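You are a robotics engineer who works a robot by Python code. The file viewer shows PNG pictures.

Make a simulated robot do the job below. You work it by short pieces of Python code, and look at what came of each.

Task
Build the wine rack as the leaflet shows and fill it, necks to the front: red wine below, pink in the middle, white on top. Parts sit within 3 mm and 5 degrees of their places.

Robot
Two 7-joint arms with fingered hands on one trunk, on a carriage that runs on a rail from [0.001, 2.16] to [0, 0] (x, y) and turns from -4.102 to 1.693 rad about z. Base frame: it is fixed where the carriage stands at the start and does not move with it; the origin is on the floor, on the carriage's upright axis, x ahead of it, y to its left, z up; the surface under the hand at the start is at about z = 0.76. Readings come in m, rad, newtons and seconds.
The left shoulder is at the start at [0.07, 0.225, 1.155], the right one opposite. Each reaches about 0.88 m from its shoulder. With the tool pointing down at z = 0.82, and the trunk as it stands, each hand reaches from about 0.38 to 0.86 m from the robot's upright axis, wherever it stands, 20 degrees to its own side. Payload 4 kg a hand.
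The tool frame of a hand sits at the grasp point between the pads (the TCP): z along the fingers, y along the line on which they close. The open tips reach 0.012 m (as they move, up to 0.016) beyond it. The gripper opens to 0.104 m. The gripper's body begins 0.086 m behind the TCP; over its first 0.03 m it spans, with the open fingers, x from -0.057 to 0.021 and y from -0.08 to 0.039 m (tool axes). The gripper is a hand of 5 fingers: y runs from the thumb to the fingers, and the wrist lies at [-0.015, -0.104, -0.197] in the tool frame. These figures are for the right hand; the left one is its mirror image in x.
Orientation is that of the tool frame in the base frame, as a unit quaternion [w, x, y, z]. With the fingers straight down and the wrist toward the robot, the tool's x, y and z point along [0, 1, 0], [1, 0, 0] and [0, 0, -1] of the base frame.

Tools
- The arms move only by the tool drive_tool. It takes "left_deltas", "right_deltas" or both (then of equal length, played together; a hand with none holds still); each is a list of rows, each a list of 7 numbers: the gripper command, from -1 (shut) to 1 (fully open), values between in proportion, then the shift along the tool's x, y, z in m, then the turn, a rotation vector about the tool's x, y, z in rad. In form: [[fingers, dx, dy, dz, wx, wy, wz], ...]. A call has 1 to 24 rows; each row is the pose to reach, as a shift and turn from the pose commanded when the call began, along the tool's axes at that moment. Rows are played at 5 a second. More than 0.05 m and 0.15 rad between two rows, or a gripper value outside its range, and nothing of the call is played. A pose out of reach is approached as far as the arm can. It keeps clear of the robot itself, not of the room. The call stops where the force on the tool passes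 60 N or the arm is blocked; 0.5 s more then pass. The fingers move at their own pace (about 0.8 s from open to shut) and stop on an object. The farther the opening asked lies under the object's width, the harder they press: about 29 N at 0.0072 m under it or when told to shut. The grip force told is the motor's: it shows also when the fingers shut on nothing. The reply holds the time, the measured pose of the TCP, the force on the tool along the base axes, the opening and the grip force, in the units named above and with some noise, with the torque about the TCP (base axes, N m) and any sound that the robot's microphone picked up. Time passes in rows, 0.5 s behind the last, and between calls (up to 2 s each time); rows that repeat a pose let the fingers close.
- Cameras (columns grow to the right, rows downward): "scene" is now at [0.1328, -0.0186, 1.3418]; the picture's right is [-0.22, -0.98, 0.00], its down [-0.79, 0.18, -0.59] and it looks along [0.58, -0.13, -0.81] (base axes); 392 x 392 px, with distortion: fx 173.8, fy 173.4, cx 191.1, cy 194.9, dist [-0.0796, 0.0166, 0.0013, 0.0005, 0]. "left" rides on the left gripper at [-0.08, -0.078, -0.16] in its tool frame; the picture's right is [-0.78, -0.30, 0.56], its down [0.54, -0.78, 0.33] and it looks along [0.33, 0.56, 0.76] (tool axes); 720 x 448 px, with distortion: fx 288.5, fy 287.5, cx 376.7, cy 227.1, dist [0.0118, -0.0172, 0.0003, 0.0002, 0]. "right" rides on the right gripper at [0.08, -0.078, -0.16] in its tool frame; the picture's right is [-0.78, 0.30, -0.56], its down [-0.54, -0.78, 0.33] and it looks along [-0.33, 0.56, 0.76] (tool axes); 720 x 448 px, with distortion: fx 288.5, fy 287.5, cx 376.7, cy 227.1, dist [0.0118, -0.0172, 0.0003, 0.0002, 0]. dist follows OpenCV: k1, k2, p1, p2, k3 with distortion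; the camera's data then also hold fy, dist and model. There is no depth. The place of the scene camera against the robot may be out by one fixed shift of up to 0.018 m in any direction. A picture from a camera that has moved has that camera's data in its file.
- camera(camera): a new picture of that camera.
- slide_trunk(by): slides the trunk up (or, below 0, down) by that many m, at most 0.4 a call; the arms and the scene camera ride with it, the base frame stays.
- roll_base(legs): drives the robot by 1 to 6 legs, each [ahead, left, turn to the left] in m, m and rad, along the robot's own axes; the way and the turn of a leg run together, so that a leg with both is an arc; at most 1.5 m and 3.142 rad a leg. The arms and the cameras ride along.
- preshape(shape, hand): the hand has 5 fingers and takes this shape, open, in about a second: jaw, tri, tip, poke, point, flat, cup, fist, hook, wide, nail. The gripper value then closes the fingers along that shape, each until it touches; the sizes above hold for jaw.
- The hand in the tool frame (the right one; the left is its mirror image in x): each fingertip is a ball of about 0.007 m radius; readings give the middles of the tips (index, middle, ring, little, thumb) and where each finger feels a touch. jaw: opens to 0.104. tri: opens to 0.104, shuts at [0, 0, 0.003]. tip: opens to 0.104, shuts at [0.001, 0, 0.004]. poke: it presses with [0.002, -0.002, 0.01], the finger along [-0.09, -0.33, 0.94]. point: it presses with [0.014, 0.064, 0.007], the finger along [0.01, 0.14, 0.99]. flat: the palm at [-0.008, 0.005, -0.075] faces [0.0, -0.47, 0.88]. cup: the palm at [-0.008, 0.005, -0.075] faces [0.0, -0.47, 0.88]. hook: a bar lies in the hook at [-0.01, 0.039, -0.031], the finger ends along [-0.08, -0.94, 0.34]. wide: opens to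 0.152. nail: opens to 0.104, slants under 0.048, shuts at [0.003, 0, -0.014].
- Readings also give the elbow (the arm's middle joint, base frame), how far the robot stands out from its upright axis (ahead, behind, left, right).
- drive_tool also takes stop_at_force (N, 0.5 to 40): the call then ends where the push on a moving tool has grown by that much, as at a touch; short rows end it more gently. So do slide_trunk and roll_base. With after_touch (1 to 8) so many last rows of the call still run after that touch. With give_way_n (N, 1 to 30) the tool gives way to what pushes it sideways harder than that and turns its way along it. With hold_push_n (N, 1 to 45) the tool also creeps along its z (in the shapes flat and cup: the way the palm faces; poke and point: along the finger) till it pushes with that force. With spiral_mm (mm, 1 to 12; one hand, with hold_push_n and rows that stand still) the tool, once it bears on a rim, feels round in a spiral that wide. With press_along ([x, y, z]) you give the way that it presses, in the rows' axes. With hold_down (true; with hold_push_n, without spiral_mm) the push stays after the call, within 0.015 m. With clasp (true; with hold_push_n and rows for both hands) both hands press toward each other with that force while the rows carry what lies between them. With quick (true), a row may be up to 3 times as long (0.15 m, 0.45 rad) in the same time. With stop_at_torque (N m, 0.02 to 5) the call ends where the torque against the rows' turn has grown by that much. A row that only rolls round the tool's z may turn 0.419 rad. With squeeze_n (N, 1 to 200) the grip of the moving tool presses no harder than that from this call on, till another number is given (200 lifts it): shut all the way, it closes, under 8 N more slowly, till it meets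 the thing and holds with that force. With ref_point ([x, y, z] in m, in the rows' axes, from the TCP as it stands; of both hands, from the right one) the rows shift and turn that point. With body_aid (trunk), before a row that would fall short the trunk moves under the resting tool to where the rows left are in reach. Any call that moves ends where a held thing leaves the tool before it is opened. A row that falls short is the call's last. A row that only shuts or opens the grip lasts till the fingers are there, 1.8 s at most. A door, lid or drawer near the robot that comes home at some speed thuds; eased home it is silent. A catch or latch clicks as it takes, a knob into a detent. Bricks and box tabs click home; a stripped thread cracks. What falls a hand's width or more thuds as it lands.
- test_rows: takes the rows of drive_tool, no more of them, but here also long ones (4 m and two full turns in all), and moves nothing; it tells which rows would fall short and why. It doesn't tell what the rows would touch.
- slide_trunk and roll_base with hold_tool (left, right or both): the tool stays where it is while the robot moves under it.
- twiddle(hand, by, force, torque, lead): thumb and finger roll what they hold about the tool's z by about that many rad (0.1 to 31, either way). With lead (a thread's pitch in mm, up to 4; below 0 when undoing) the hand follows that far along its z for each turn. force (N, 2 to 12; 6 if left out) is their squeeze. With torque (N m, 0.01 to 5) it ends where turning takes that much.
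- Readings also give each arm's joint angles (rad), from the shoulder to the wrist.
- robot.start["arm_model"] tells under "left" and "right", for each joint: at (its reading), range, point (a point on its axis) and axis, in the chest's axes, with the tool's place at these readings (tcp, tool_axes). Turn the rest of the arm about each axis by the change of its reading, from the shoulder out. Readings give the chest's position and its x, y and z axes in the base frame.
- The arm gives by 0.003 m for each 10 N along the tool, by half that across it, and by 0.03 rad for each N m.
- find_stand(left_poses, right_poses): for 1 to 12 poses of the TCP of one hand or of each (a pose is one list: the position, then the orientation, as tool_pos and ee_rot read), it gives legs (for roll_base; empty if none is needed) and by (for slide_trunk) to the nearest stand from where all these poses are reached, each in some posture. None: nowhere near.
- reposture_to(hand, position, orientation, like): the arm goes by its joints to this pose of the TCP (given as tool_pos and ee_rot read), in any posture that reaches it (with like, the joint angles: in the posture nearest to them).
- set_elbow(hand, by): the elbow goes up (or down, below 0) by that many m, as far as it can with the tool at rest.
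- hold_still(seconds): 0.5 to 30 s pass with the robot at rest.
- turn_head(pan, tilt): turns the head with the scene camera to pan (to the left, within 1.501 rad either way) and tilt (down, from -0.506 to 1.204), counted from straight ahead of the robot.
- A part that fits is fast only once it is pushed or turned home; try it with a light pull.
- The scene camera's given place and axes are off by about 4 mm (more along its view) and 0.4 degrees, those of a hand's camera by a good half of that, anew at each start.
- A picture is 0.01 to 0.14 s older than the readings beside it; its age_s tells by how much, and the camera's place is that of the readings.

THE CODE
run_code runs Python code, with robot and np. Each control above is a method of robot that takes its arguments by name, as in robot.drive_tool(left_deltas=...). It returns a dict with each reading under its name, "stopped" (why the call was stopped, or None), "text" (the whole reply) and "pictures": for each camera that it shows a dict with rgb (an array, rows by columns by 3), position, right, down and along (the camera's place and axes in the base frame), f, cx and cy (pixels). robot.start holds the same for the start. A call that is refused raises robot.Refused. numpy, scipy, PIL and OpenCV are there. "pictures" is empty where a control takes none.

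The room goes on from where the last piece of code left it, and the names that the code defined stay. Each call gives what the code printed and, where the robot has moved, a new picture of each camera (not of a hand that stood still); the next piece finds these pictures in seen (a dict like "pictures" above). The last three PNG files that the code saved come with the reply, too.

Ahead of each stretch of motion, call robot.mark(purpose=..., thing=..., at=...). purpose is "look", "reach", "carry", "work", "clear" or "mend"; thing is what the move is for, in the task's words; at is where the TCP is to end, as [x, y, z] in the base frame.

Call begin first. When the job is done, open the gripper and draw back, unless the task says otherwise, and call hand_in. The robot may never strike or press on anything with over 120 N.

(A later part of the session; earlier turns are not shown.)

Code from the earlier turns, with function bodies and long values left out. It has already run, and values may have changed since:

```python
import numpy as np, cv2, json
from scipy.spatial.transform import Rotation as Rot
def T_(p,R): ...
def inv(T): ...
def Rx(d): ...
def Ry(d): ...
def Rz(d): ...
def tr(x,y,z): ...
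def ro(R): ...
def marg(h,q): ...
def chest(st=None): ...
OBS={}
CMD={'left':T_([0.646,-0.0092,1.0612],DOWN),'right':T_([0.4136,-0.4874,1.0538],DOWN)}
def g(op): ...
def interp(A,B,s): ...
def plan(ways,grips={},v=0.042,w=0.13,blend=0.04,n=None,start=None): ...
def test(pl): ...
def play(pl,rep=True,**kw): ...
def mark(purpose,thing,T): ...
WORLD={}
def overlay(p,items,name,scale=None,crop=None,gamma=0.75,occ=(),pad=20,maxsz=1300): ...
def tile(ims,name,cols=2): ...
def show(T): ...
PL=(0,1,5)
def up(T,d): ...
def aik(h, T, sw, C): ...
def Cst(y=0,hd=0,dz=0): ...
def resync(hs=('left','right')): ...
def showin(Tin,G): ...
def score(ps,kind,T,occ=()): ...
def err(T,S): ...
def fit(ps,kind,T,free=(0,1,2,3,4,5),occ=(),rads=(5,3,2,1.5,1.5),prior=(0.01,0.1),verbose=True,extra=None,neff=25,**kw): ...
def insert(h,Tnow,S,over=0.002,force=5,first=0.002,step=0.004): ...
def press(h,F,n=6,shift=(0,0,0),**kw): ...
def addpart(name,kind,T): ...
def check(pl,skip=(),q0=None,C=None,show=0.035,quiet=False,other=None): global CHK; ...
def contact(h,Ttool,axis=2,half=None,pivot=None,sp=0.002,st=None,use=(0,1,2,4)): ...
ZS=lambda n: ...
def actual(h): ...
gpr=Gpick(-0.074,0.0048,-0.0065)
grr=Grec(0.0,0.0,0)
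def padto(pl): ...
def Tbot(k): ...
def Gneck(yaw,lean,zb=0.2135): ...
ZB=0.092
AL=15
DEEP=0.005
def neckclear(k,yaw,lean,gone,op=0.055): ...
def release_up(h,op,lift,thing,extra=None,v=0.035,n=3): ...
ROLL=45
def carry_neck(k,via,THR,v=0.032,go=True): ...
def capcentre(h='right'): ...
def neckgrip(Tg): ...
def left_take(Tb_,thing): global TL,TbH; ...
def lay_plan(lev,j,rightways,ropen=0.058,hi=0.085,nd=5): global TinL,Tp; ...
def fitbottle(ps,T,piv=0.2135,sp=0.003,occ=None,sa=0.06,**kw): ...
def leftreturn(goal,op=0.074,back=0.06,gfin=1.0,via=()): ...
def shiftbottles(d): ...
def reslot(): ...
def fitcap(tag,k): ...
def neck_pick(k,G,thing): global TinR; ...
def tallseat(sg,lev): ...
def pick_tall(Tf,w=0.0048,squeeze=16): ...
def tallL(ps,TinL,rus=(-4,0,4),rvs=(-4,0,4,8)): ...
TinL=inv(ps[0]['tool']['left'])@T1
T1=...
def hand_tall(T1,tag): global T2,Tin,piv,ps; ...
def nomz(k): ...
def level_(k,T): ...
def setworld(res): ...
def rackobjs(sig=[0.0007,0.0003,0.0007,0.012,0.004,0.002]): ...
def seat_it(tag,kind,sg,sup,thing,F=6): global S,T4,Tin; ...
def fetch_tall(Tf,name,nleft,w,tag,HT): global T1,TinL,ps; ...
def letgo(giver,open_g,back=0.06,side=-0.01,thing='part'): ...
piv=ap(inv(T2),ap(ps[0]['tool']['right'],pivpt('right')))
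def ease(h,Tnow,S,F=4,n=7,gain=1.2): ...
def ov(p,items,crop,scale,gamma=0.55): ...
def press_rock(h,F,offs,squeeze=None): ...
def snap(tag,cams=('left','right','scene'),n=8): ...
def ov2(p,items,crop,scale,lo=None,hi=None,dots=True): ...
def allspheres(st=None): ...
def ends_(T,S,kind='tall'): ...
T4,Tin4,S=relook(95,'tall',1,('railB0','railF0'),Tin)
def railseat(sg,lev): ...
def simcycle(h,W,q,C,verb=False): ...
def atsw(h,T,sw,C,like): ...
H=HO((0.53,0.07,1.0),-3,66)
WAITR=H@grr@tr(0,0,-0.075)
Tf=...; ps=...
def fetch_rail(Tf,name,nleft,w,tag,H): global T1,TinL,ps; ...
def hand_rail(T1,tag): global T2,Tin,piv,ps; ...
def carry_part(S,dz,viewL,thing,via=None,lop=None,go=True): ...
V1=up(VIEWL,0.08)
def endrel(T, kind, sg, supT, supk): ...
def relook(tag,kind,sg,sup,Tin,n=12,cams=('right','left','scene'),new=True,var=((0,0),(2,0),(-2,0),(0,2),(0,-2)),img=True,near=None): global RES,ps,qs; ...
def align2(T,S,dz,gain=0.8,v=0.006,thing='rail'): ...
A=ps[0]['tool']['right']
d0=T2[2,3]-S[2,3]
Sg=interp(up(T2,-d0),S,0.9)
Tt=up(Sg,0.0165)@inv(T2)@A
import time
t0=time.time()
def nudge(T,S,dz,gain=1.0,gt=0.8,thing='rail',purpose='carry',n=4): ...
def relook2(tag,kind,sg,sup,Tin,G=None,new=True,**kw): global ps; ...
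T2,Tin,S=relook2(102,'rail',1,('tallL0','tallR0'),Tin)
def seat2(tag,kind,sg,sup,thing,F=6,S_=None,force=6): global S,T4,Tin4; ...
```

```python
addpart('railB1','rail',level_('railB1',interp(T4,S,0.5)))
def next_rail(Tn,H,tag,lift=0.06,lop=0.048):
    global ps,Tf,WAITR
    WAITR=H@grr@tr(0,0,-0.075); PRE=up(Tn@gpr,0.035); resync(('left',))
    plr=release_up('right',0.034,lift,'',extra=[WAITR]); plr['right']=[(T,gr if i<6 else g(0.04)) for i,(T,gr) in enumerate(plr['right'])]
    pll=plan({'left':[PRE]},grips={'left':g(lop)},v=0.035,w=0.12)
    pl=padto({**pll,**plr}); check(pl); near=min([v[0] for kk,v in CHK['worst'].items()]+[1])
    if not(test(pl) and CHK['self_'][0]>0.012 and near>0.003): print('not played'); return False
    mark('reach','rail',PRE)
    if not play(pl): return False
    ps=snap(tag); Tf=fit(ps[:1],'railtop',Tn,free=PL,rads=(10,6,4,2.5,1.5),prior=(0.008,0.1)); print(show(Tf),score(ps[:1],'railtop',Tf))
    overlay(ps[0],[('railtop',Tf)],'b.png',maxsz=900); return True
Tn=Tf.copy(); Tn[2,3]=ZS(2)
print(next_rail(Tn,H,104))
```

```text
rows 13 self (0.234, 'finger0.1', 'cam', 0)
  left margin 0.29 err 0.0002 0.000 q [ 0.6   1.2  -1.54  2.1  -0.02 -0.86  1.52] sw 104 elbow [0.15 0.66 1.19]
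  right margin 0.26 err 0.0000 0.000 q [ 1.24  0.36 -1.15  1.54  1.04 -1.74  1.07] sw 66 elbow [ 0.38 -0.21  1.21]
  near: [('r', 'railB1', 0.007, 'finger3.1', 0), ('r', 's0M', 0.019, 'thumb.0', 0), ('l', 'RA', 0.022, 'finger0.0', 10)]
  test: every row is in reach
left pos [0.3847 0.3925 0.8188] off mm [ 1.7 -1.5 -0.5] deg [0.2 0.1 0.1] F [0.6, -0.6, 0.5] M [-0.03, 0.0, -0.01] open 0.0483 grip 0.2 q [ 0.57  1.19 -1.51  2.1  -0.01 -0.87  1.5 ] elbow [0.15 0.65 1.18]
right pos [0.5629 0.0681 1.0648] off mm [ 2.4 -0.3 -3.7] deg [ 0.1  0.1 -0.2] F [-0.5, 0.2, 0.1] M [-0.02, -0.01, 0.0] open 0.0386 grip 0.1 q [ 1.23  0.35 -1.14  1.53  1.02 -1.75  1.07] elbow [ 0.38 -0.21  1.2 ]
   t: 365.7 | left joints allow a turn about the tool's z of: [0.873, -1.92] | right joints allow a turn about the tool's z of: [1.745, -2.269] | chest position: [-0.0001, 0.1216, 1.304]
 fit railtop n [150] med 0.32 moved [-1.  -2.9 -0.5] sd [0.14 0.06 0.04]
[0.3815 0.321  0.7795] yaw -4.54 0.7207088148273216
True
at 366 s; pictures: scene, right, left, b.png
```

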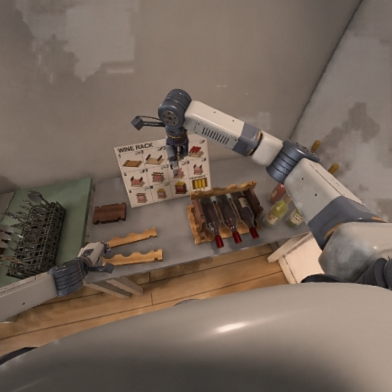

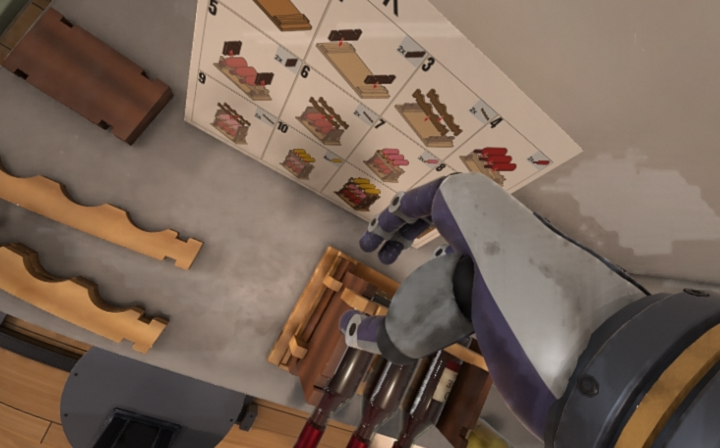

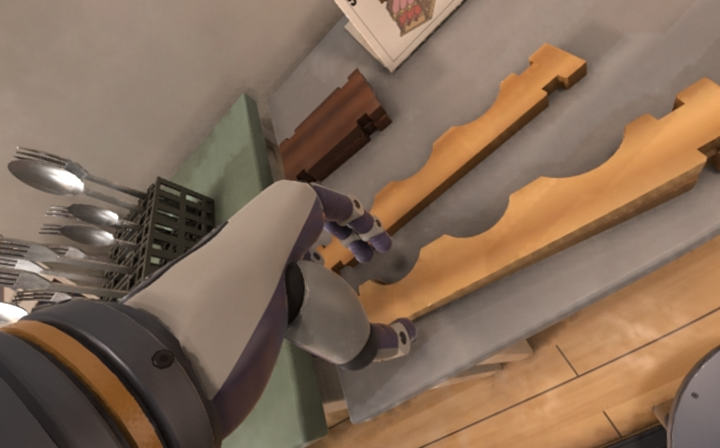

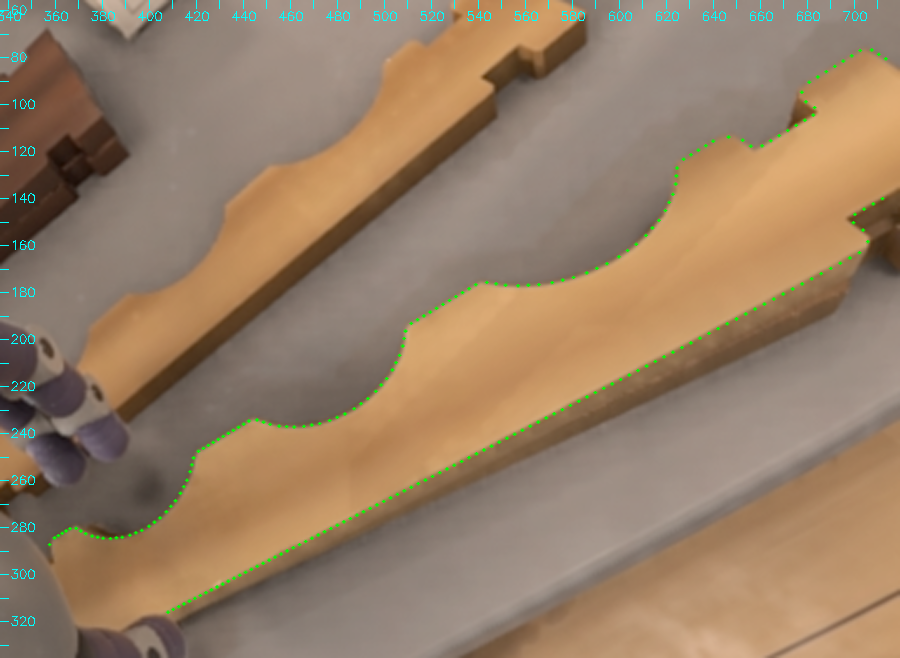

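```python
print(fetch_rail(Tf,'RA',1,0.0056,105,H))
```

```text
off [ 1.3 -2.3 -0.4] None
left pos [0.3793 0.3976 0.7854] off mm [ 0.7  0.9 -0.1] deg [0.1 0.  0. ] F [1.0, 0.5, 0.4] M [-0.02, -0.03, 0.02] open 0.0212 grip 16.1 q [ 0.51  1.16 -1.51  2.01 -0.11 -0.81  1.55] elbow [0.15 0.65 1.17]
   t: 369.5 | left_mean force: [0.43, -0.07, 0.17] | left_touch: [[-0.0113, 0.0116, 0.0032], [0.0107, 0.0139, 0.004], -, -, [-0.0002, -0.0164, 0.0029]] | right_mean force: [0.2, 0.0, 0.07] | left joints allow a turn about the tool's z of: [1.047, -2.094] | chest position: [-0.0, 0.1219, 1.304]
[[-0.0094, 0.0154, 0.0031], [0.0095, 0.0182, 0.0036], [0.025, -0.0078, -0.0625], [0.0363, -0.0069, -0.0674], [0.0002, -0.0214, 0.0033]]
in hand: part moved (u,v,w) mm [ 1.7  2.4 -1.3] deg [-0.2 -0.1  0.1]
rows 16 self (0.043, 'held', 'thumb.0', 15)
  left margin 0.17 err 0.0001 0.000 q [ 0.57  0.47 -1.5   1.82 -1.23 -1.4   1.76] sw 57 elbow [0.24 0.48 1.04]
  near: [('l', 'RB', 0.027, 'held', 0), ('l', 'desk', 0.032, 'held', 0), ('l', 'tallL0', 0.034, 'held', 11)]
  test: every row is in reach
left pos [0.5259 0.1471 0.9949] off mm [1.2 1.  0.4] deg [0.1 0.3 0.1] F [0.4, 0.6, -1.1] M [0.08, 0.02, 0.02] open 0.0198 grip 20.0 q [ 0.58  0.47 -1.52  1.82 -1.22 -1.4   1.77] elbow [0.24 0.48 1.04]
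   t: 373.2 | left_touch: [[-0.0108, 0.0098, 0.0043], [0.0102, 0.0143, 0.0033], -, -, [0.0006, -0.0174, 0.0032]] | left joints allow a turn about the tool's z of: [3.665, -1.92] | chest position: [-0.0007, 0.1221, 1.3057]
scores [np.float64(0.38), np.float64(0.35), np.float64(0.34), np.float64(0.34), np.float64(0.34), np.float64(0.33)]
 fit rail n [174, 92] med 0.28 moved [ 0.1 -0.5  1.2 -0.6 -0.5 -0.3] sd [0.09 0.09 0.18 0.32 0.09 0.05]
in hand: part moved (u,v,w) mm [ -1.7  -7.3 -10.6] deg [-1.1  7.4 -1.3]
True
at 373 s; pictures: scene, left, a.png
```

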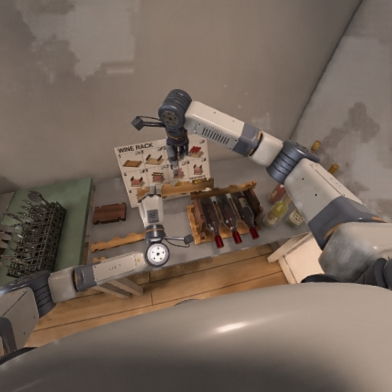

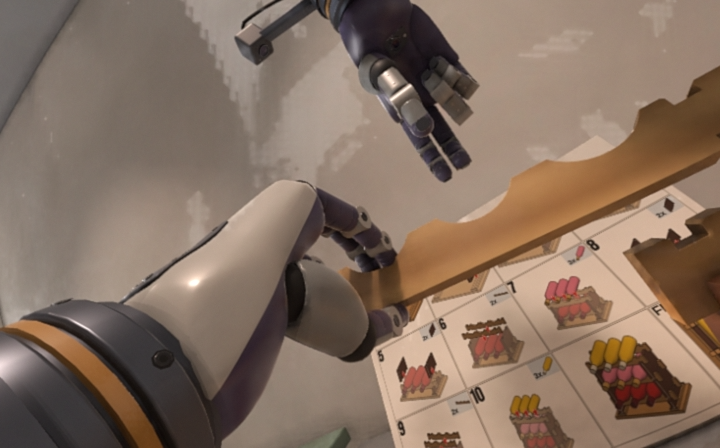

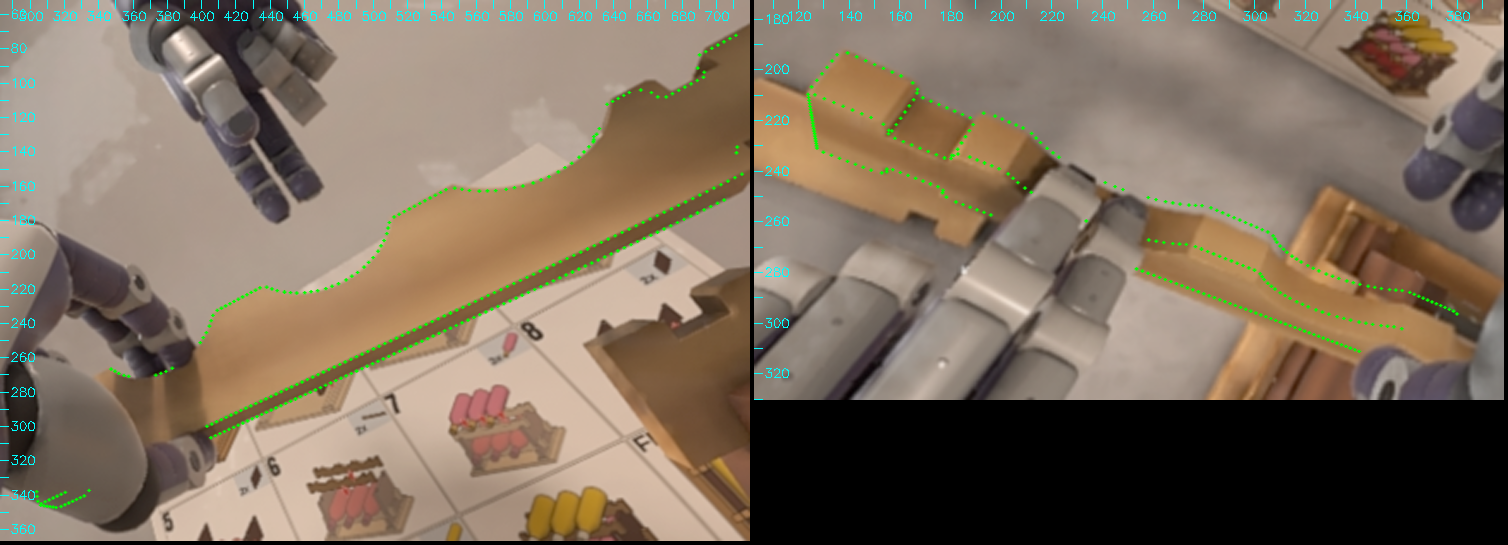

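```python
def refine(ps,kind,T,ex=None,occ=(),it=3):
    for i in range(it): T=fit(ps,kind,T,extra=ex,occ=occ,rads=(5,3,2,1.5),prior=(0.006,0.1),verbose=False)
    print('refined score',round(score(ps,kind,T,occ),2)); return T
A=ps[0]['tool']['left']; c_=contact('left',A,axis=1,half=0.0138)
T1=refine(ps[:2],'rail',T1,lambda T:c_(T@tr(0,-0.0065,0))); showin(inv(A)@T1,inv(TinL))
tile([overlay(p,[('rail',T1)],None,maxsz=750) for p in ps[:2]],'b.png')
if score(ps[:2],'rail',T1)>0.5: print(hand_rail(T1,106))
```

```text
refined score 0.62
in hand: part moved (u,v,w) mm [-1.4 -8.6 -7.2] deg [-1.7  6.  -1.8]
rows 6 self (0.011, 'held', 'thumb.0', 5)
  right margin 0.28 err 0.0000 0.000 q [ 1.08  0.41 -1.17  1.59  0.99 -1.59  1.01] sw 64 elbow [ 0.35 -0.22  1.16]
  near: []
  test: every row is in reach
taker off [ 1.1 -1.2 -0.2]
right pos [0.534  0.0716 0.9909] off mm [-0.1 -0.1  2.1] deg [-0.1 -0.1 -0. ] F [0.8, 0.6, 0.5] M [0.03, 0.03, -0.05] open 0.0077 grip 14.0 q [ 1.09  0.41 -1.18  1.6   1.   -1.59  1.02] elbow [ 0.35 -0.23  1.16]
   t: 376.3 | left_mean force: [-0.09, -0.09, -0.88] | left_touch: [[-0.0109, 0.0112, 0.0043], [0.011, 0.0121, 0.0028], -, -, [-0.0027, -0.0171, 0.0031]] | right_mean force: [0.19, -0.2, -0.1] | right_touch: [[0.0096, 0.0049, 0.0042], [-0.0078, 0.0039, 0.0042], -, -, [-0.0001, -0.0089, 0.0023]] | right joints allow a turn about the tool's z of: [1.92, -2.269] | chest position: [0.0, 0.1214, 1.3052]
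left pos [0.4813 0.1612 1.0152] off mm [ 0.4  0.1 -0.4] deg [-0.  -0.6 -0. ] F [0.5, 0.0, 0.1] M [0.0, 0.0, -0.04] open 0.0502 grip 0.0 q [ 0.54  0.54 -1.55  1.99 -1.26 -1.47  1.69] elbow [0.23 0.5  1.05]
   t: 378.7 | right_touch: [[0.0085, 0.0039, 0.0051], [-0.0086, 0.0049, 0.004], -, -, [-0.0002, -0.0091, 0.0033]] | left joints allow a turn about the tool's z of: [3.491, -2.094] | chest position: [0.0012, 0.1212, 1.3062]
scores [np.float64(0.67), np.float64(0.67), np.float64(0.67), np.float64(0.67), np.float64(0.67), np.float64(0.67)]
 fit rail n [179, 230] med 0.26 moved [-0.  0.  0. -0.  0. -0.] sd [0.11 0.06 0.06 0.19 0.04 0.04]
in hand: part moved (u,v,w) mm [1.1 5.1 2. ] deg [-2.8  1.8  4.3]
[-0.0068 -0.0094 -0.0004]
True
at 379 s; pictures: scene, right, left, b.png, a.png
```

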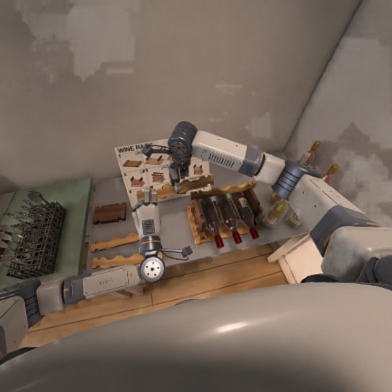

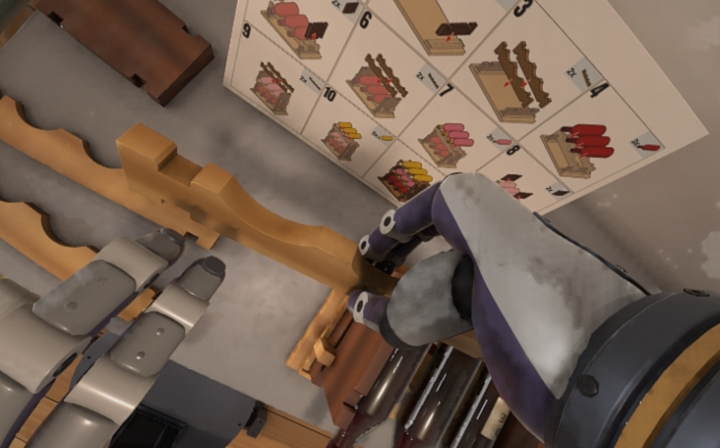

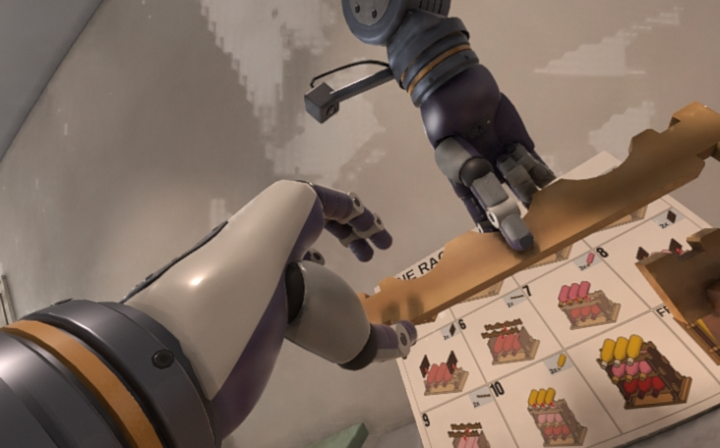

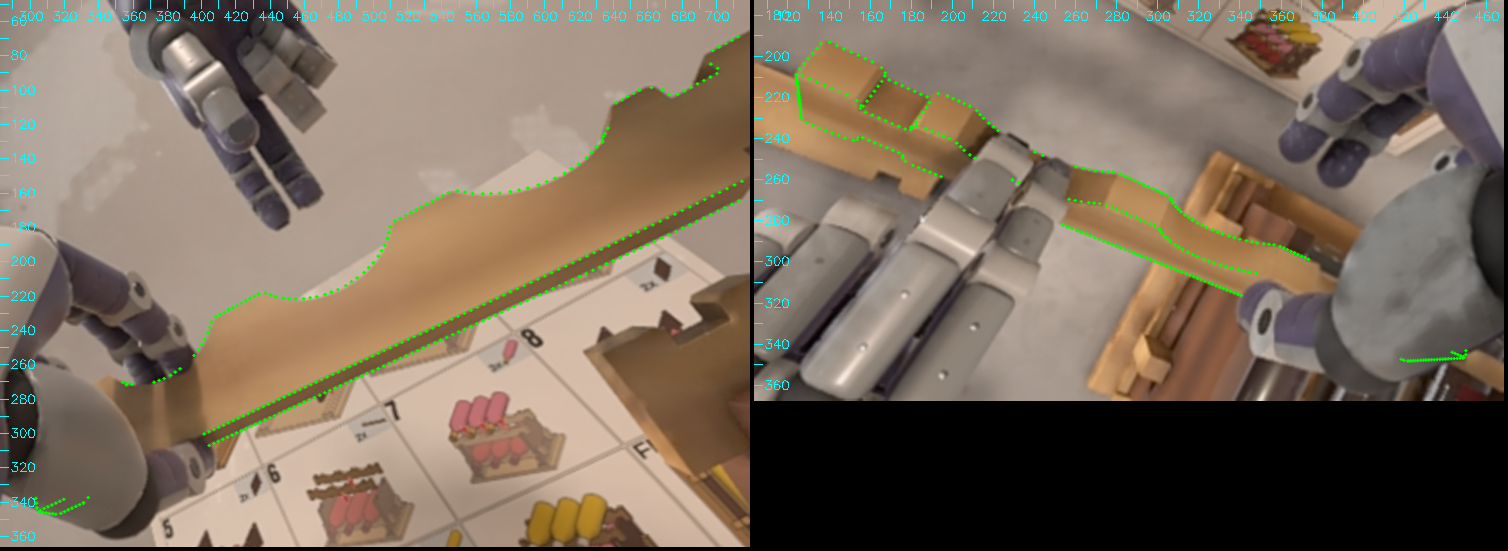

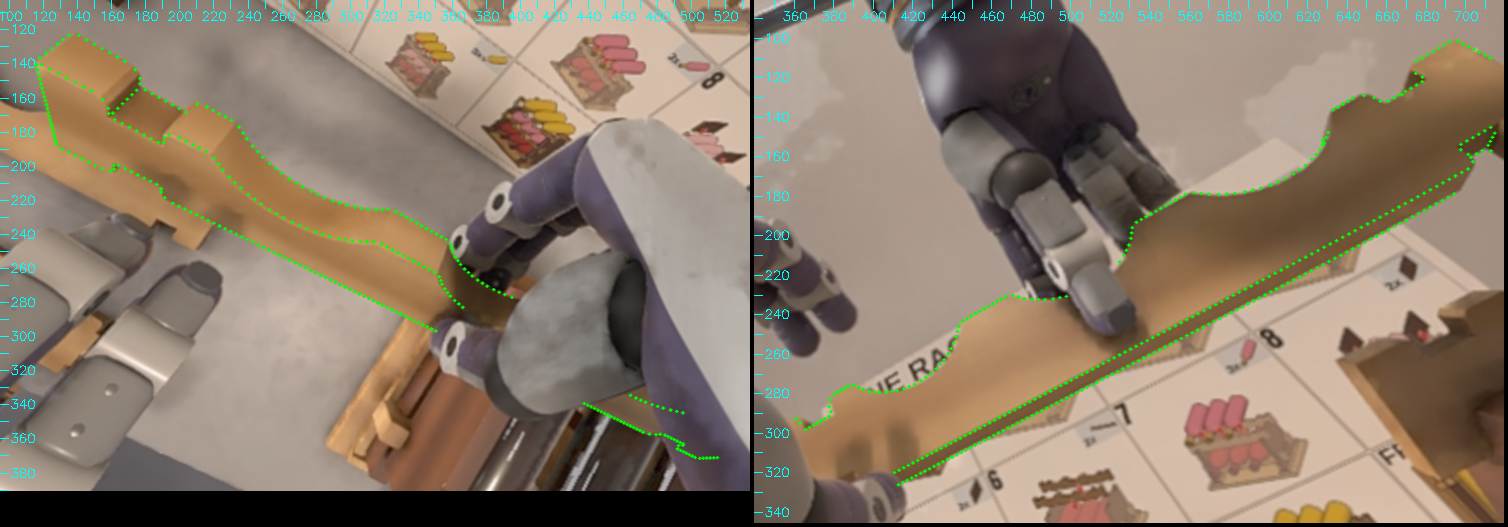

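```python
S=railseat(-1,1); A=actual('right'); Tt=up(S,0.024)@inv(Tin)
via=[T_(0.5*(A[:3,3]+Tt[:3,3])+[0.02,-0.02,0.03],interp(A,Tt,0.5)[:3,:3])]
if carry_part(S,0.024,V1,'rail',via=via):
    T2,Tin,S=relook2(107,'rail',-1,('tallL0','tallR0'),Tin)
```

```text
rows 11 self (0.021, 'finger0.0', 'held', 2)
  right margin 0.22 err 0.0000 0.000 q [ 0.61  1.2  -1.18  2.28  0.33 -1.07  1.35] sw 88 elbow [ 0.16 -0.41  1.2 ]
  left margin 0.27 err 0.0000 0.000 q [ 1.    1.19 -1.66  2.18 -0.78 -0.2   1.86] sw 99 elbow [0.19 0.65 1.23]
  near: [('r', 'tallR0', 0.007, 'held', 9), ('r', 'tallL0', 0.007, 'held', 9), ('r', 'railB1', 0.032, 'held', 0), ('r', 's0M', 0.034, 'held', 9), ('r', 's0R', 0.035, 'held', 9)]
  test: every row is in reach
right pos [ 0.4381 -0.1248  0.9402] off mm [-0.1 -0.3  2. ] deg [0.2 0.5 0.4] F [0.4, 0.0, -1.6] M [-0.03, -0.01, -0.01] open 0.0054 grip 14.0 q [ 0.62  1.2  -1.16  2.28  0.36 -1.08  1.33] elbow [ 0.15 -0.41  1.2 ]
left pos [0.4485 0.2323 1.0023] off mm [-1.5  2.3  2.3] deg [-0.2  0.3  0. ] F [0.0, 1.3, 0.3] M [-0.02, 0.01, 0.01] open 0.0502 grip 0.0 q [ 0.97  1.2  -1.63  2.19 -0.74 -0.19  1.82] elbow [0.19 0.65 1.22]
   t: 381.4 | right_touch: [[0.0103, 0.0038, 0.0048], [-0.0076, 0.0036, 0.0032], -, -, [0.0009, -0.0101, 0.0028]] | left joints allow a turn about the tool's z of: [4.538, -2.443] | right joints allow a turn about the tool's z of: [1.745, -0.698] | chest position: [0.001, 0.1211, 1.3059]
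pre [0.65, 0.65, 0.65, 0.65, 0.49]
 in hand [-0.3  0.3  0.5] [ 0.4 -2.  -0.2]
[0.65 0.7  0.73] [[3.3, -0.8, 26.4], [-3.1, 0.6, 24.4]] [ 0.5  0.4 -1.5]
[0.65 0.7  0.73] [[3.3, -0.8, 26.5], [-3.1, 0.6, 24.4]] [ 0.5  0.3 -1.5]
best ('tallL0', 'tallR0') [[3.3, -0.8, 26.5], [-3.1, 0.6, 24.4]]
part - seat: mm [ 0.2 -0.2 25.4] deg [ 0.5   0.34 -1.53]
 moved in hand [-0.2 -0.7 -0.4] [-0.2  0.1 -0.2]
at 381 s; pictures: scene, right, left, a.png
```

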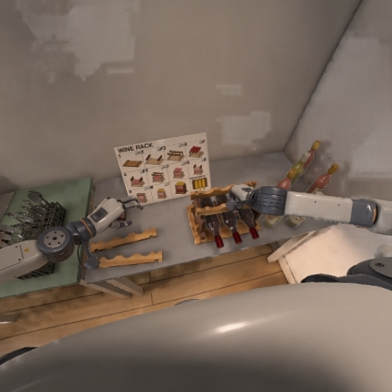

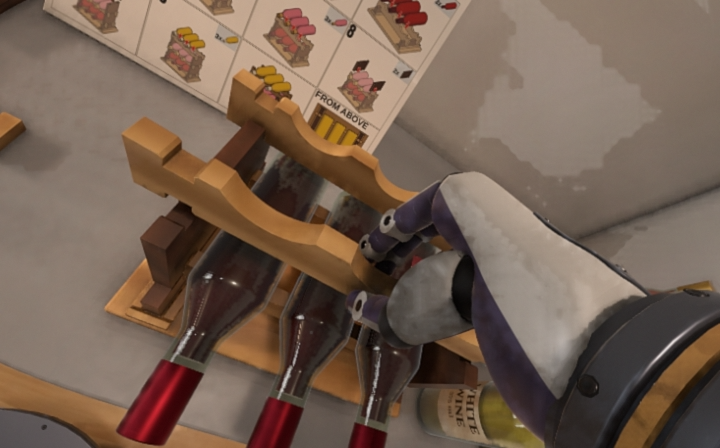

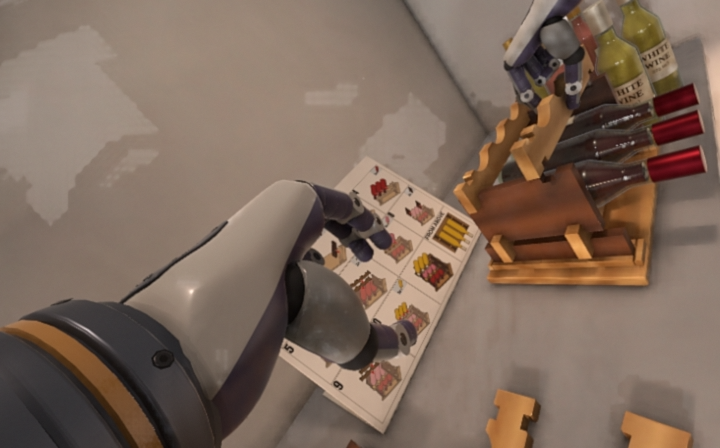

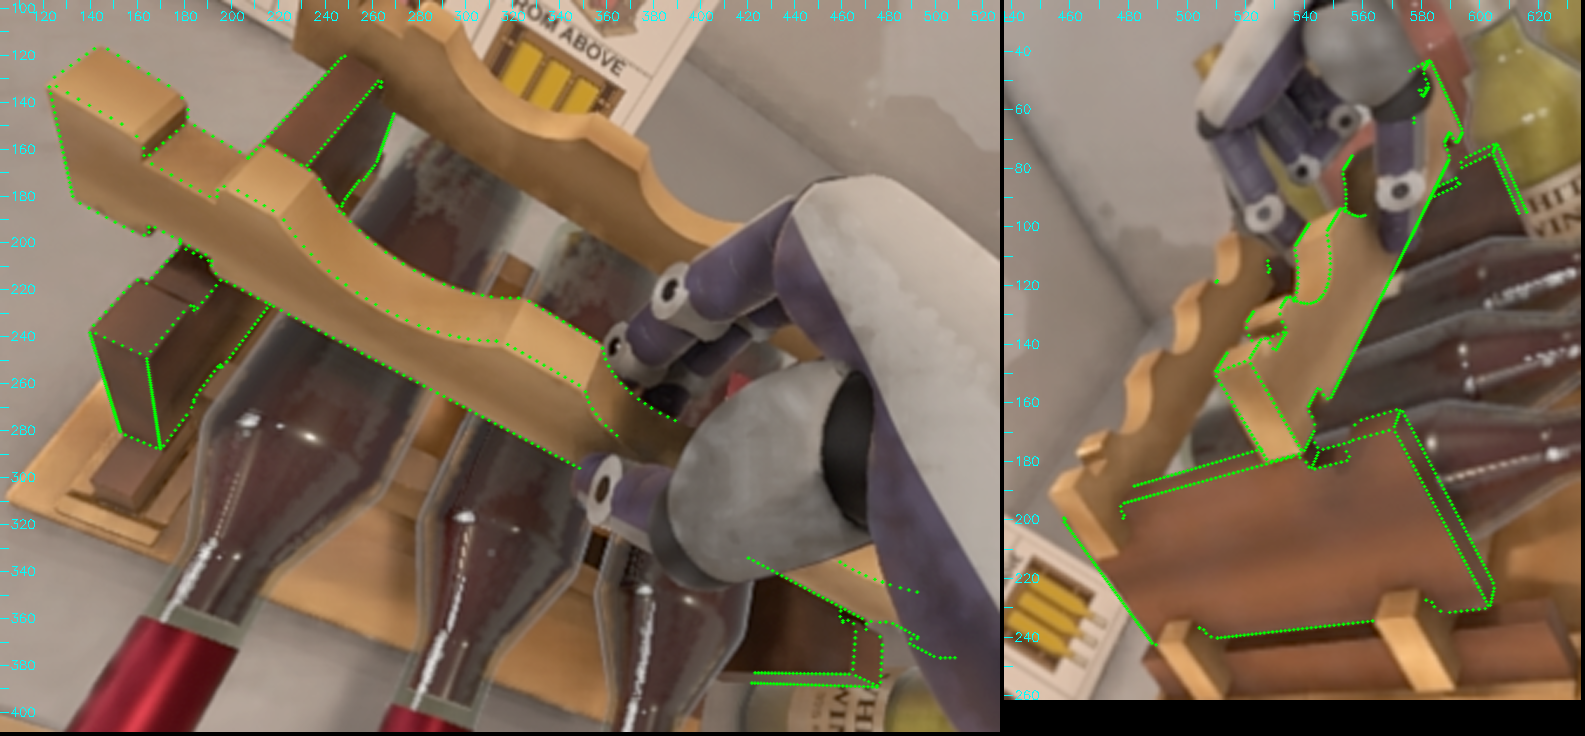

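```python
nudge(T2,S,0.0175,n=5)
T2,Tin,S=relook2(108,'rail',-1,('tallL0','tallR0'),Tin)
```

```text
right pos [ 0.4373 -0.1239  0.9307] off mm [-0.7  0.3 -1.9] deg [0.1 0.1 0.1] F [-0.9, 1.3, -1.3] M [0.0, 0.03, 0.0] open 0.0054 grip 13.5 q [ 0.6   1.2  -1.18  2.26  0.33 -1.04  1.31] elbow [ 0.15 -0.41  1.19]
   t: 382.7 | right_touch: [[0.0105, 0.0037, 0.0053], [-0.0081, 0.0041, 0.0043], -, -, [0.0011, -0.0093, 0.0036]] | right joints allow a turn about the tool's z of: [1.745, -0.698] | chest position: [0.0012, 0.1213, 1.3059]
pre [0.65, 0.65, 0.65, 0.65, 0.65]
 in hand [ 0.6 -0.1  0.4] [ 0.1 -0.   0.1]
[0.64 0.66 0.71] [[-1.1, -0.8, 16.7], [-0.5, -1.2, 15.4]] [ 0.2 -0.2  0.2]
[0.64 0.66 0.71] [[-1.1, -0.8, 16.7], [-0.5, -1.2, 15.4]] [ 0.3 -0.2  0.2]
best ('tallL0', 'tallR0') [[-1.1, -0.8, 16.7], [-0.5, -1.2, 15.4]]
part - seat: mm [-0.9 -1.1 16.1] deg [ 0.25 -0.2   0.16]
 moved in hand [0.1 0.1 0.1] [ 0.2  0.1 -0.2]
at 383 s; pictures: scene, right, a.png
```

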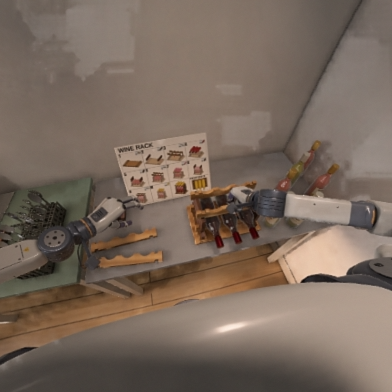

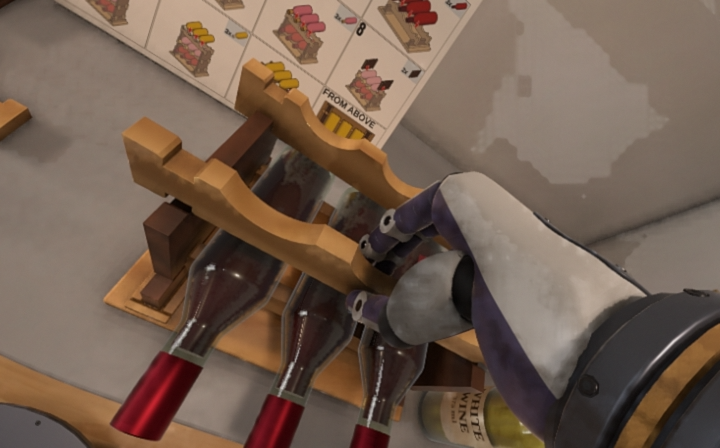

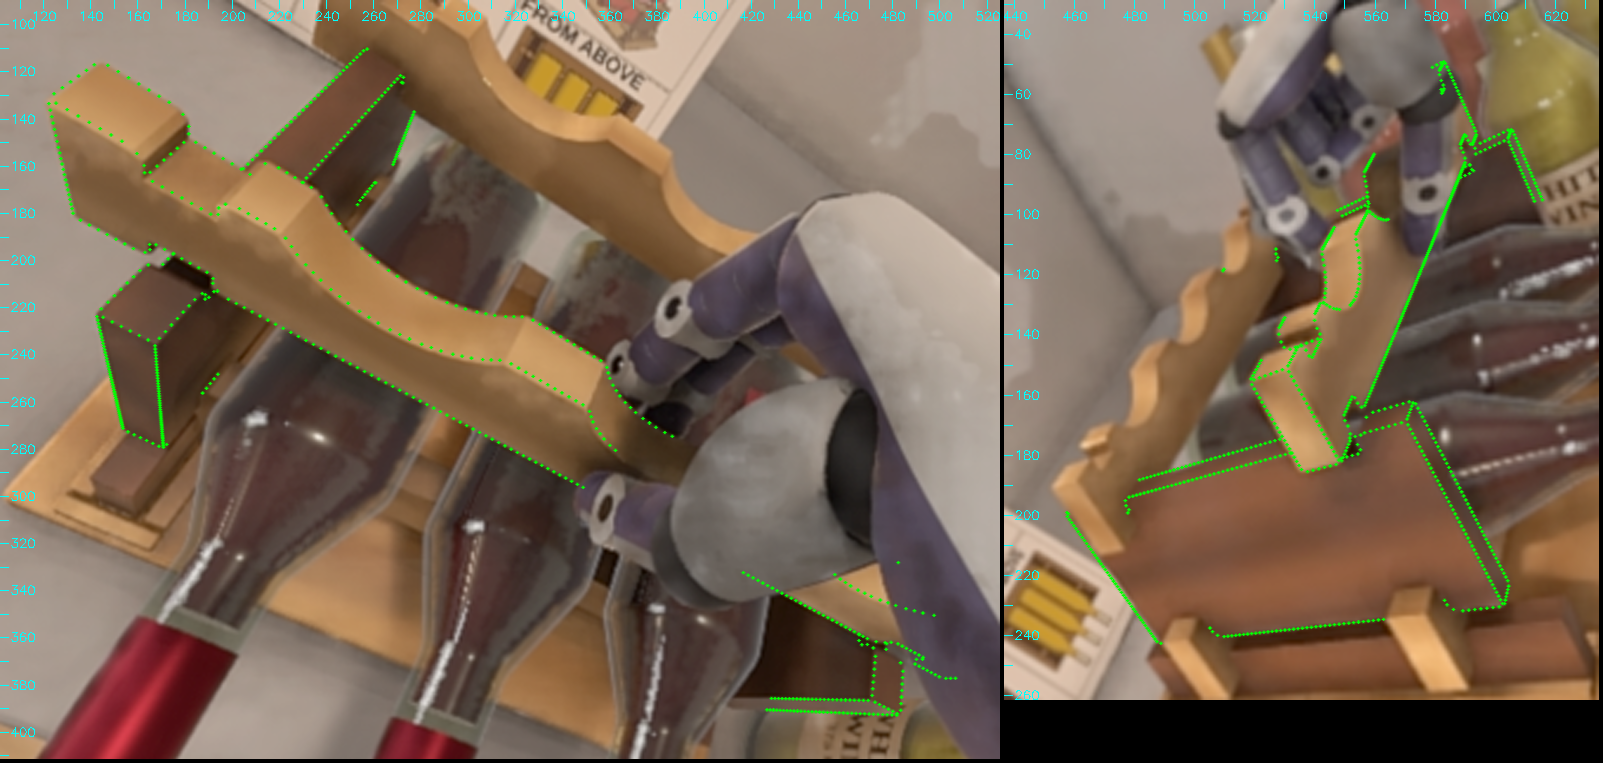

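```python
seat2(109,'rail',-1,('tallL0','tallR0'),'rail')
```

```text
stopped: stopped in row 11 (right hand): the force on the tool changed by as much as was asked; the commanded pose now lies on the row's line, as far along as the tool got | went down mm 15.2 of 16.1
right pos [ 0.4391 -0.1237  0.9162] off mm [ 0.8 -0.3  1. ] deg [-0.  -0.1  0.1] F [-0.8, 1.2, 0.9] M [0.04, 0.02, 0.01] open 0.0058 grip 13.6 q [ 0.57  1.18 -1.18  2.23  0.29 -1.03  1.31] elbow [ 0.16 -0.41  1.19]
   t: 385.7 | right_touch: [[0.0094, 0.0039, 0.0045], [-0.0102, 0.0042, 0.0042], -, -, [-0.0002, -0.0107, 0.0034]] | right joints allow a turn about the tool's z of: [1.745, -0.698] | chest position: [0.0007, 0.1213, 1.3059] | stopped in row 11 (right hand): the force on the tool changed by as much as was asked; the commanded pose now lies on the row's line, as far along as the tool got
part - seat: mm [ 0.4 -0.3  0.9] deg [-0.18 -0.1   0.29]
stopped: None | moved mm [ 0.2 -0.   0.1]
right pos [ 0.4389 -0.1239  0.9158] off mm [ 0.4 -0.5  0.5] deg [ 0. -0. -0.] F [-0.6, 2.3, 4.8] M [0.03, 0.04, 0.03] open 0.0058 grip 14.3 q [ 0.57  1.18 -1.18  2.23  0.29 -1.02  1.32] elbow [ 0.16 -0.41  1.18]
   t: 386.9 | left_mean force: [-0.1, 0.05, 0.34] | right_mean force: [-0.52, 1.14, 4.1] | right_touch: [[0.009, 0.0038, 0.0051], [-0.0085, 0.0046, 0.0047], -, -, [-0.0008, -0.0104, 0.0034]] | right joints allow a turn about the tool's z of: [1.745, -0.698] | chest position: [0.0002, 0.122, 1.306]
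pre [0.63, 0.63, 0.63, 0.63, 0.63]
 in hand [0.1 0.5 0.1] [-1.1 -0.3  0.1]
[0.64 0.58 0.68] [[0.1, -0.5, 0.1], [-0.7, -0.5, 1.4]] [-0.4  1.1 -0.2]
[0.64 0.58 0.68] [[0.1, -0.5, 0.1], [-0.8, -0.5, 1.5]] [-0.4  1.1 -0.2]
best ('tallL0', 'tallR0') [[0.1, -0.5, 0.1], [-0.7, -0.5, 1.4]]
part - seat: mm [-0.1 -0.4  0.7] deg [-0.39  1.13 -0.19]
 moved in hand [-0.5 -0.2 -0.2] [-0.4 -0.1  0.2]
at 387 s; pictures: scene, right, a.png
```

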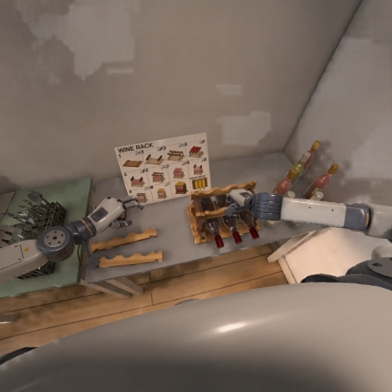

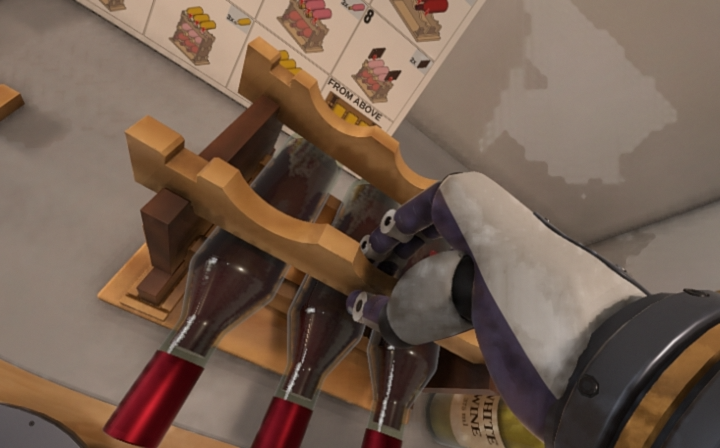

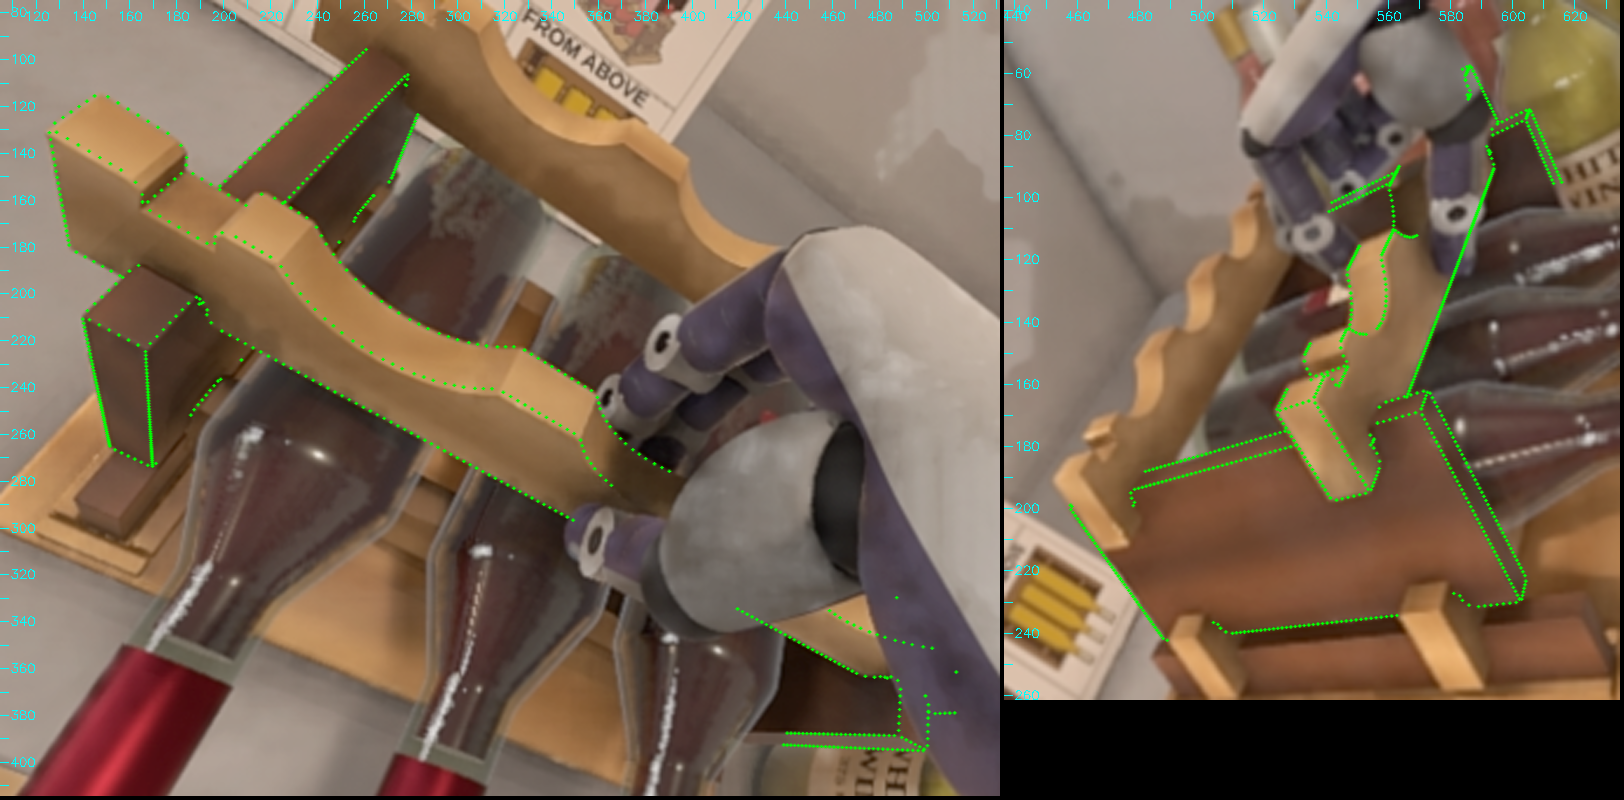

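```python
addpart('railF1','rail',level_('railF1',interp(T4,S,0.5)))
print(AL,ZB,DEEP,ROLL)
for k in ['w1','w2','w3','p1','p2','p3']: print(k,Tbot(k)[:3,3].round(4))
print(OBS['wally'],OBS['wallx'])
C=chest()
for k,gone in(('p1',()),('p2',('p1',)),('p3',('p1','p2'))):
    print(k)
    for lean in(20,30,40):
        row=[]
        for yaw in(-40,-25,-10,5,20,35,50):
            T=Tbot(k)@Gneck(yaw,lean); cl=neckclear(k,yaw,lean,gone)
            ms=[marg('right',q).min() for sw in range(20,140,10) for q in aik('right',T,sw,C)]
            row.append('%d: %.3f m%.2f'%(yaw,cl,max(ms) if ms else -1))
        print('  ',lean,' | '.join(row))
```

```text
15 0.092 0.005 45
w1 [ 0.4103 -0.3347  0.76  ]
w2 [ 0.3842 -0.4488  0.76  ]
w3 [ 0.5989 -0.5425  0.76  ]
p1 [ 0.5186 -0.4182  0.76  ]
p2 [ 0.5031 -0.6298  0.76  ]
p3 [ 0.6669 -0.658   0.76  ]
('box', array([[ 1.   ,  0.   ,  0.   ,  0.   ],
       [ 0.   ,  1.   ,  0.   , -1.185],
       [ 0.   ,  0.   ,  1.   ,  1.   ],
       [ 0.   ,  0.   ,  0.   ,  1.   ]]), array([3. , 0.5, 2. ])) ('box', array([[1.   , 0.   , 0.   , 1.378],
       [0.   , 1.   , 0.   , 0.   ],
       [0.   , 0.   , 1.   , 1.   ],
       [0.   , 0.   , 0.   , 1.   ]]), array([0.5, 3. , 2. ]))
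p1
   20 -40: 0.077 m0.68 | -25: 0.075 m0.79 | -10: 0.075 m0.76 | 5: 0.077 m0.77 | 20: 0.077 m0.83 | 35: 0.076 m0.91 | 50: 0.077 m1.03
   30 -40: 0.077 m0.53 | -25: 0.074 m0.71 | -10: 0.071 m0.73 | 5: 0.070 m0.70 | 20: 0.065 m0.73 | 35: 0.067 m0.80 | 50: 0.071 m0.91
   40 -40: 0.078 m0.48 | -25: 0.073 m0.56 | -10: 0.067 m0.72 | 5: 0.063 m0.66 | 20: 0.047 m0.66 | 35: 0.047 m0.71 | 50: 0.058 m0.81
p2
   20 -40: 0.008 m1.04 | -25: 0.014 m1.08 | -10: 0.020 m1.06 | 5: 0.027 m0.97 | 20: 0.023 m0.82 | 35: -0.008 m0.56 | 50: -0.038 m-1.00
   30 -40: 0.018 m0.99 | -25: 0.024 m1.14 | -10: 0.030 m1.17 | 5: 0.037 m1.13 | 20: 0.036 m1.03 | 35: 0.019 m0.84 | 50: -0.017 m0.53
   40 -40: 0.020 m0.88 | -25: 0.027 m1.07 | -10: 0.035 m1.24 | 5: 0.033 m1.21 | 20: 0.037 m1.17 | 35: 0.028 m1.02 | 50: 0.002 m0.77
p3
   20 -40: -0.020 m-1.00 | -25: -0.015 m-1.00 | -10: -0.008 m-1.00 | 5: -0.002 m-1.00 | 20: -0.006 m-1.00 | 35: -0.036 m-1.00 | 50: -0.066 m-1.00
   30 -40: -0.010 m-1.00 | -25: -0.004 m-1.00 | -10: 0.002 m-1.00 | 5: 0.008 m-1.00 | 20: 0.008 m-1.00 | 35: -0.010 m-1.00 | 50: -0.045 m-1.00
   40 -40: -0.008 m-1.00 | -25: -0.001 m-1.00 | -10: 0.007 m-1.00 | 5: 0.016 m-1.00 | 20: 0.008 m-1.00 | 35: 0.000 m-1.00 | 50: -0.026 m-1.00
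at 387 s; pictures: none, as the robot has not moved
```

```python
def bestq(h,T,C,sws=range(10,150,10)):
    c=[(marg(h,q).min(),sw,q) for sw in sws for q in aik(h,T,sw,C)]; return max(c,key=lambda x:x[0]) if c else (-1,0,None)
for y in(0,0.04,0.08):
  for hd in(0,-10):
    for dz in(0.1,0.15,0.2,0.25):
        C=Cst(y,hd,dz); out=[]
        for yaw,lean in((5,40),(5,45),(10,50)):
            T=Tbot('p3')@Gneck(yaw,lean); m,sw,q=bestq('right',T,C); out.append('%.2f q4 %.2f'%(m,q[3] if q is not None else -1))
        print(y,hd,dz,out)
for lean in(35,40,45,50):
    print(lean,[ (yaw,round(neckclear('p3',yaw,lean,('p1','p2')),3)) for yaw in(-5,0,5,10,15,20,25)])
```

```text
0 0 0.1 ['1.00 q4 1.03', '1.04 q4 1.07', '1.09 q4 1.13']
0 0 0.15 ['0.91 q4 0.95', '0.95 q4 0.98', '1.00 q4 1.03']
0 0 0.2 ['0.78 q4 0.82', '0.82 q4 0.85', '0.87 q4 0.90']
0 0 0.25 ['0.58 q4 0.62', '0.62 q4 0.65', '0.67 q4 0.71']
0 -10 0.1 ['0.77 q4 0.81', '0.82 q4 0.86', '0.89 q4 0.93']
0 -10 0.15 ['0.66 q4 0.70', '0.71 q4 0.75', '0.78 q4 0.82']
0 -10 0.2 ['0.47 q4 0.51', '0.53 q4 0.56', '0.61 q4 0.64']
0 -10 0.25 ['-1.00 q4 -1.00', '-1.00 q4 -1.00', '0.24 q4 0.27']
0.04 0 0.1 ['0.82 q4 0.86', '0.88 q4 0.91', '0.94 q4 0.98']
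0.04 0 0.15 ['0.72 q4 0.75', '0.77 q4 0.81', '0.83 q4 0.87']
0.04 0 0.2 ['0.55 q4 0.59', '0.61 q4 0.64', '0.67 q4 0.71']
0.04 0 0.25 ['-1.00 q4 -1.00', '0.27 q4 0.31', '0.39 q4 0.43']
0.04 -10 0.1 ['0.55 q4 0.58', '0.62 q4 0.66', '0.72 q4 0.75']
0.04 -10 0.15 ['0.36 q4 0.40', '0.46 q4 0.50', '0.57 q4 0.61']
0.04 -10 0.2 ['-1.00 q4 -1.00', '-1.00 q4 -1.00', '0.27 q4 0.30']
0.04 -10 0.25 ['-1.00 q4 -1.00', '-1.00 q4 -1.00', '-1.00 q4 -1.00']
0.08 0 0.1 ['0.58 q4 0.61', '0.66 q4 0.70', '0.74 q4 0.78']
0.08 0 0.15 ['0.41 q4 0.45', '0.52 q4 0.55', '0.61 q4 0.64']
0.08 0 0.2 ['-1.00 q4 -1.00', '-1.00 q4 -1.00', '0.34 q4 0.38']
0.08 0 0.25 ['-1.00 q4 -1.00', '-1.00 q4 -1.00', '-1.00 q4 -1.00']
0.08 -10 0.1 ['-1.00 q4 -1.00', '0.22 q4 0.25', '0.43 q4 0.47']
0.08 -10 0.15 ['-1.00 q4 -1.00', '-1.00 q4 -1.00', '-1.00 q4 -1.00']
0.08 -10 0.2 ['-1.00 q4 -1.00', '-1.00 q4 -1.00', '-1.00 q4 -1.00']
0.08 -10 0.25 ['-1.00 q4 -1.00', '-1.00 q4 -1.00', '-1.00 q4 -1.00']
35 [(-5, 0.009), (0, 0.012), (5, 0.013), (10, 0.014), (15, 0.011), (20, 0.008), (25, 0.005)]
40 [(-5, 0.01), (0, 0.013), (5, 0.016), (10, 0.014), (15, 0.011), (20, 0.008), (25, 0.006)]
45 [(-5, 0.01), (0, 0.013), (5, 0.016), (10, 0.014), (15, 0.011), (20, 0.008), (25, 0.006)]
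50 [(-5, 0.011), (0, 0.014), (5, 0.017), (10, 0.014), (15, 0.011), (20, 0.008), (25, 0.006)]
at 387 s; pictures: none, as the robot has not moved
```

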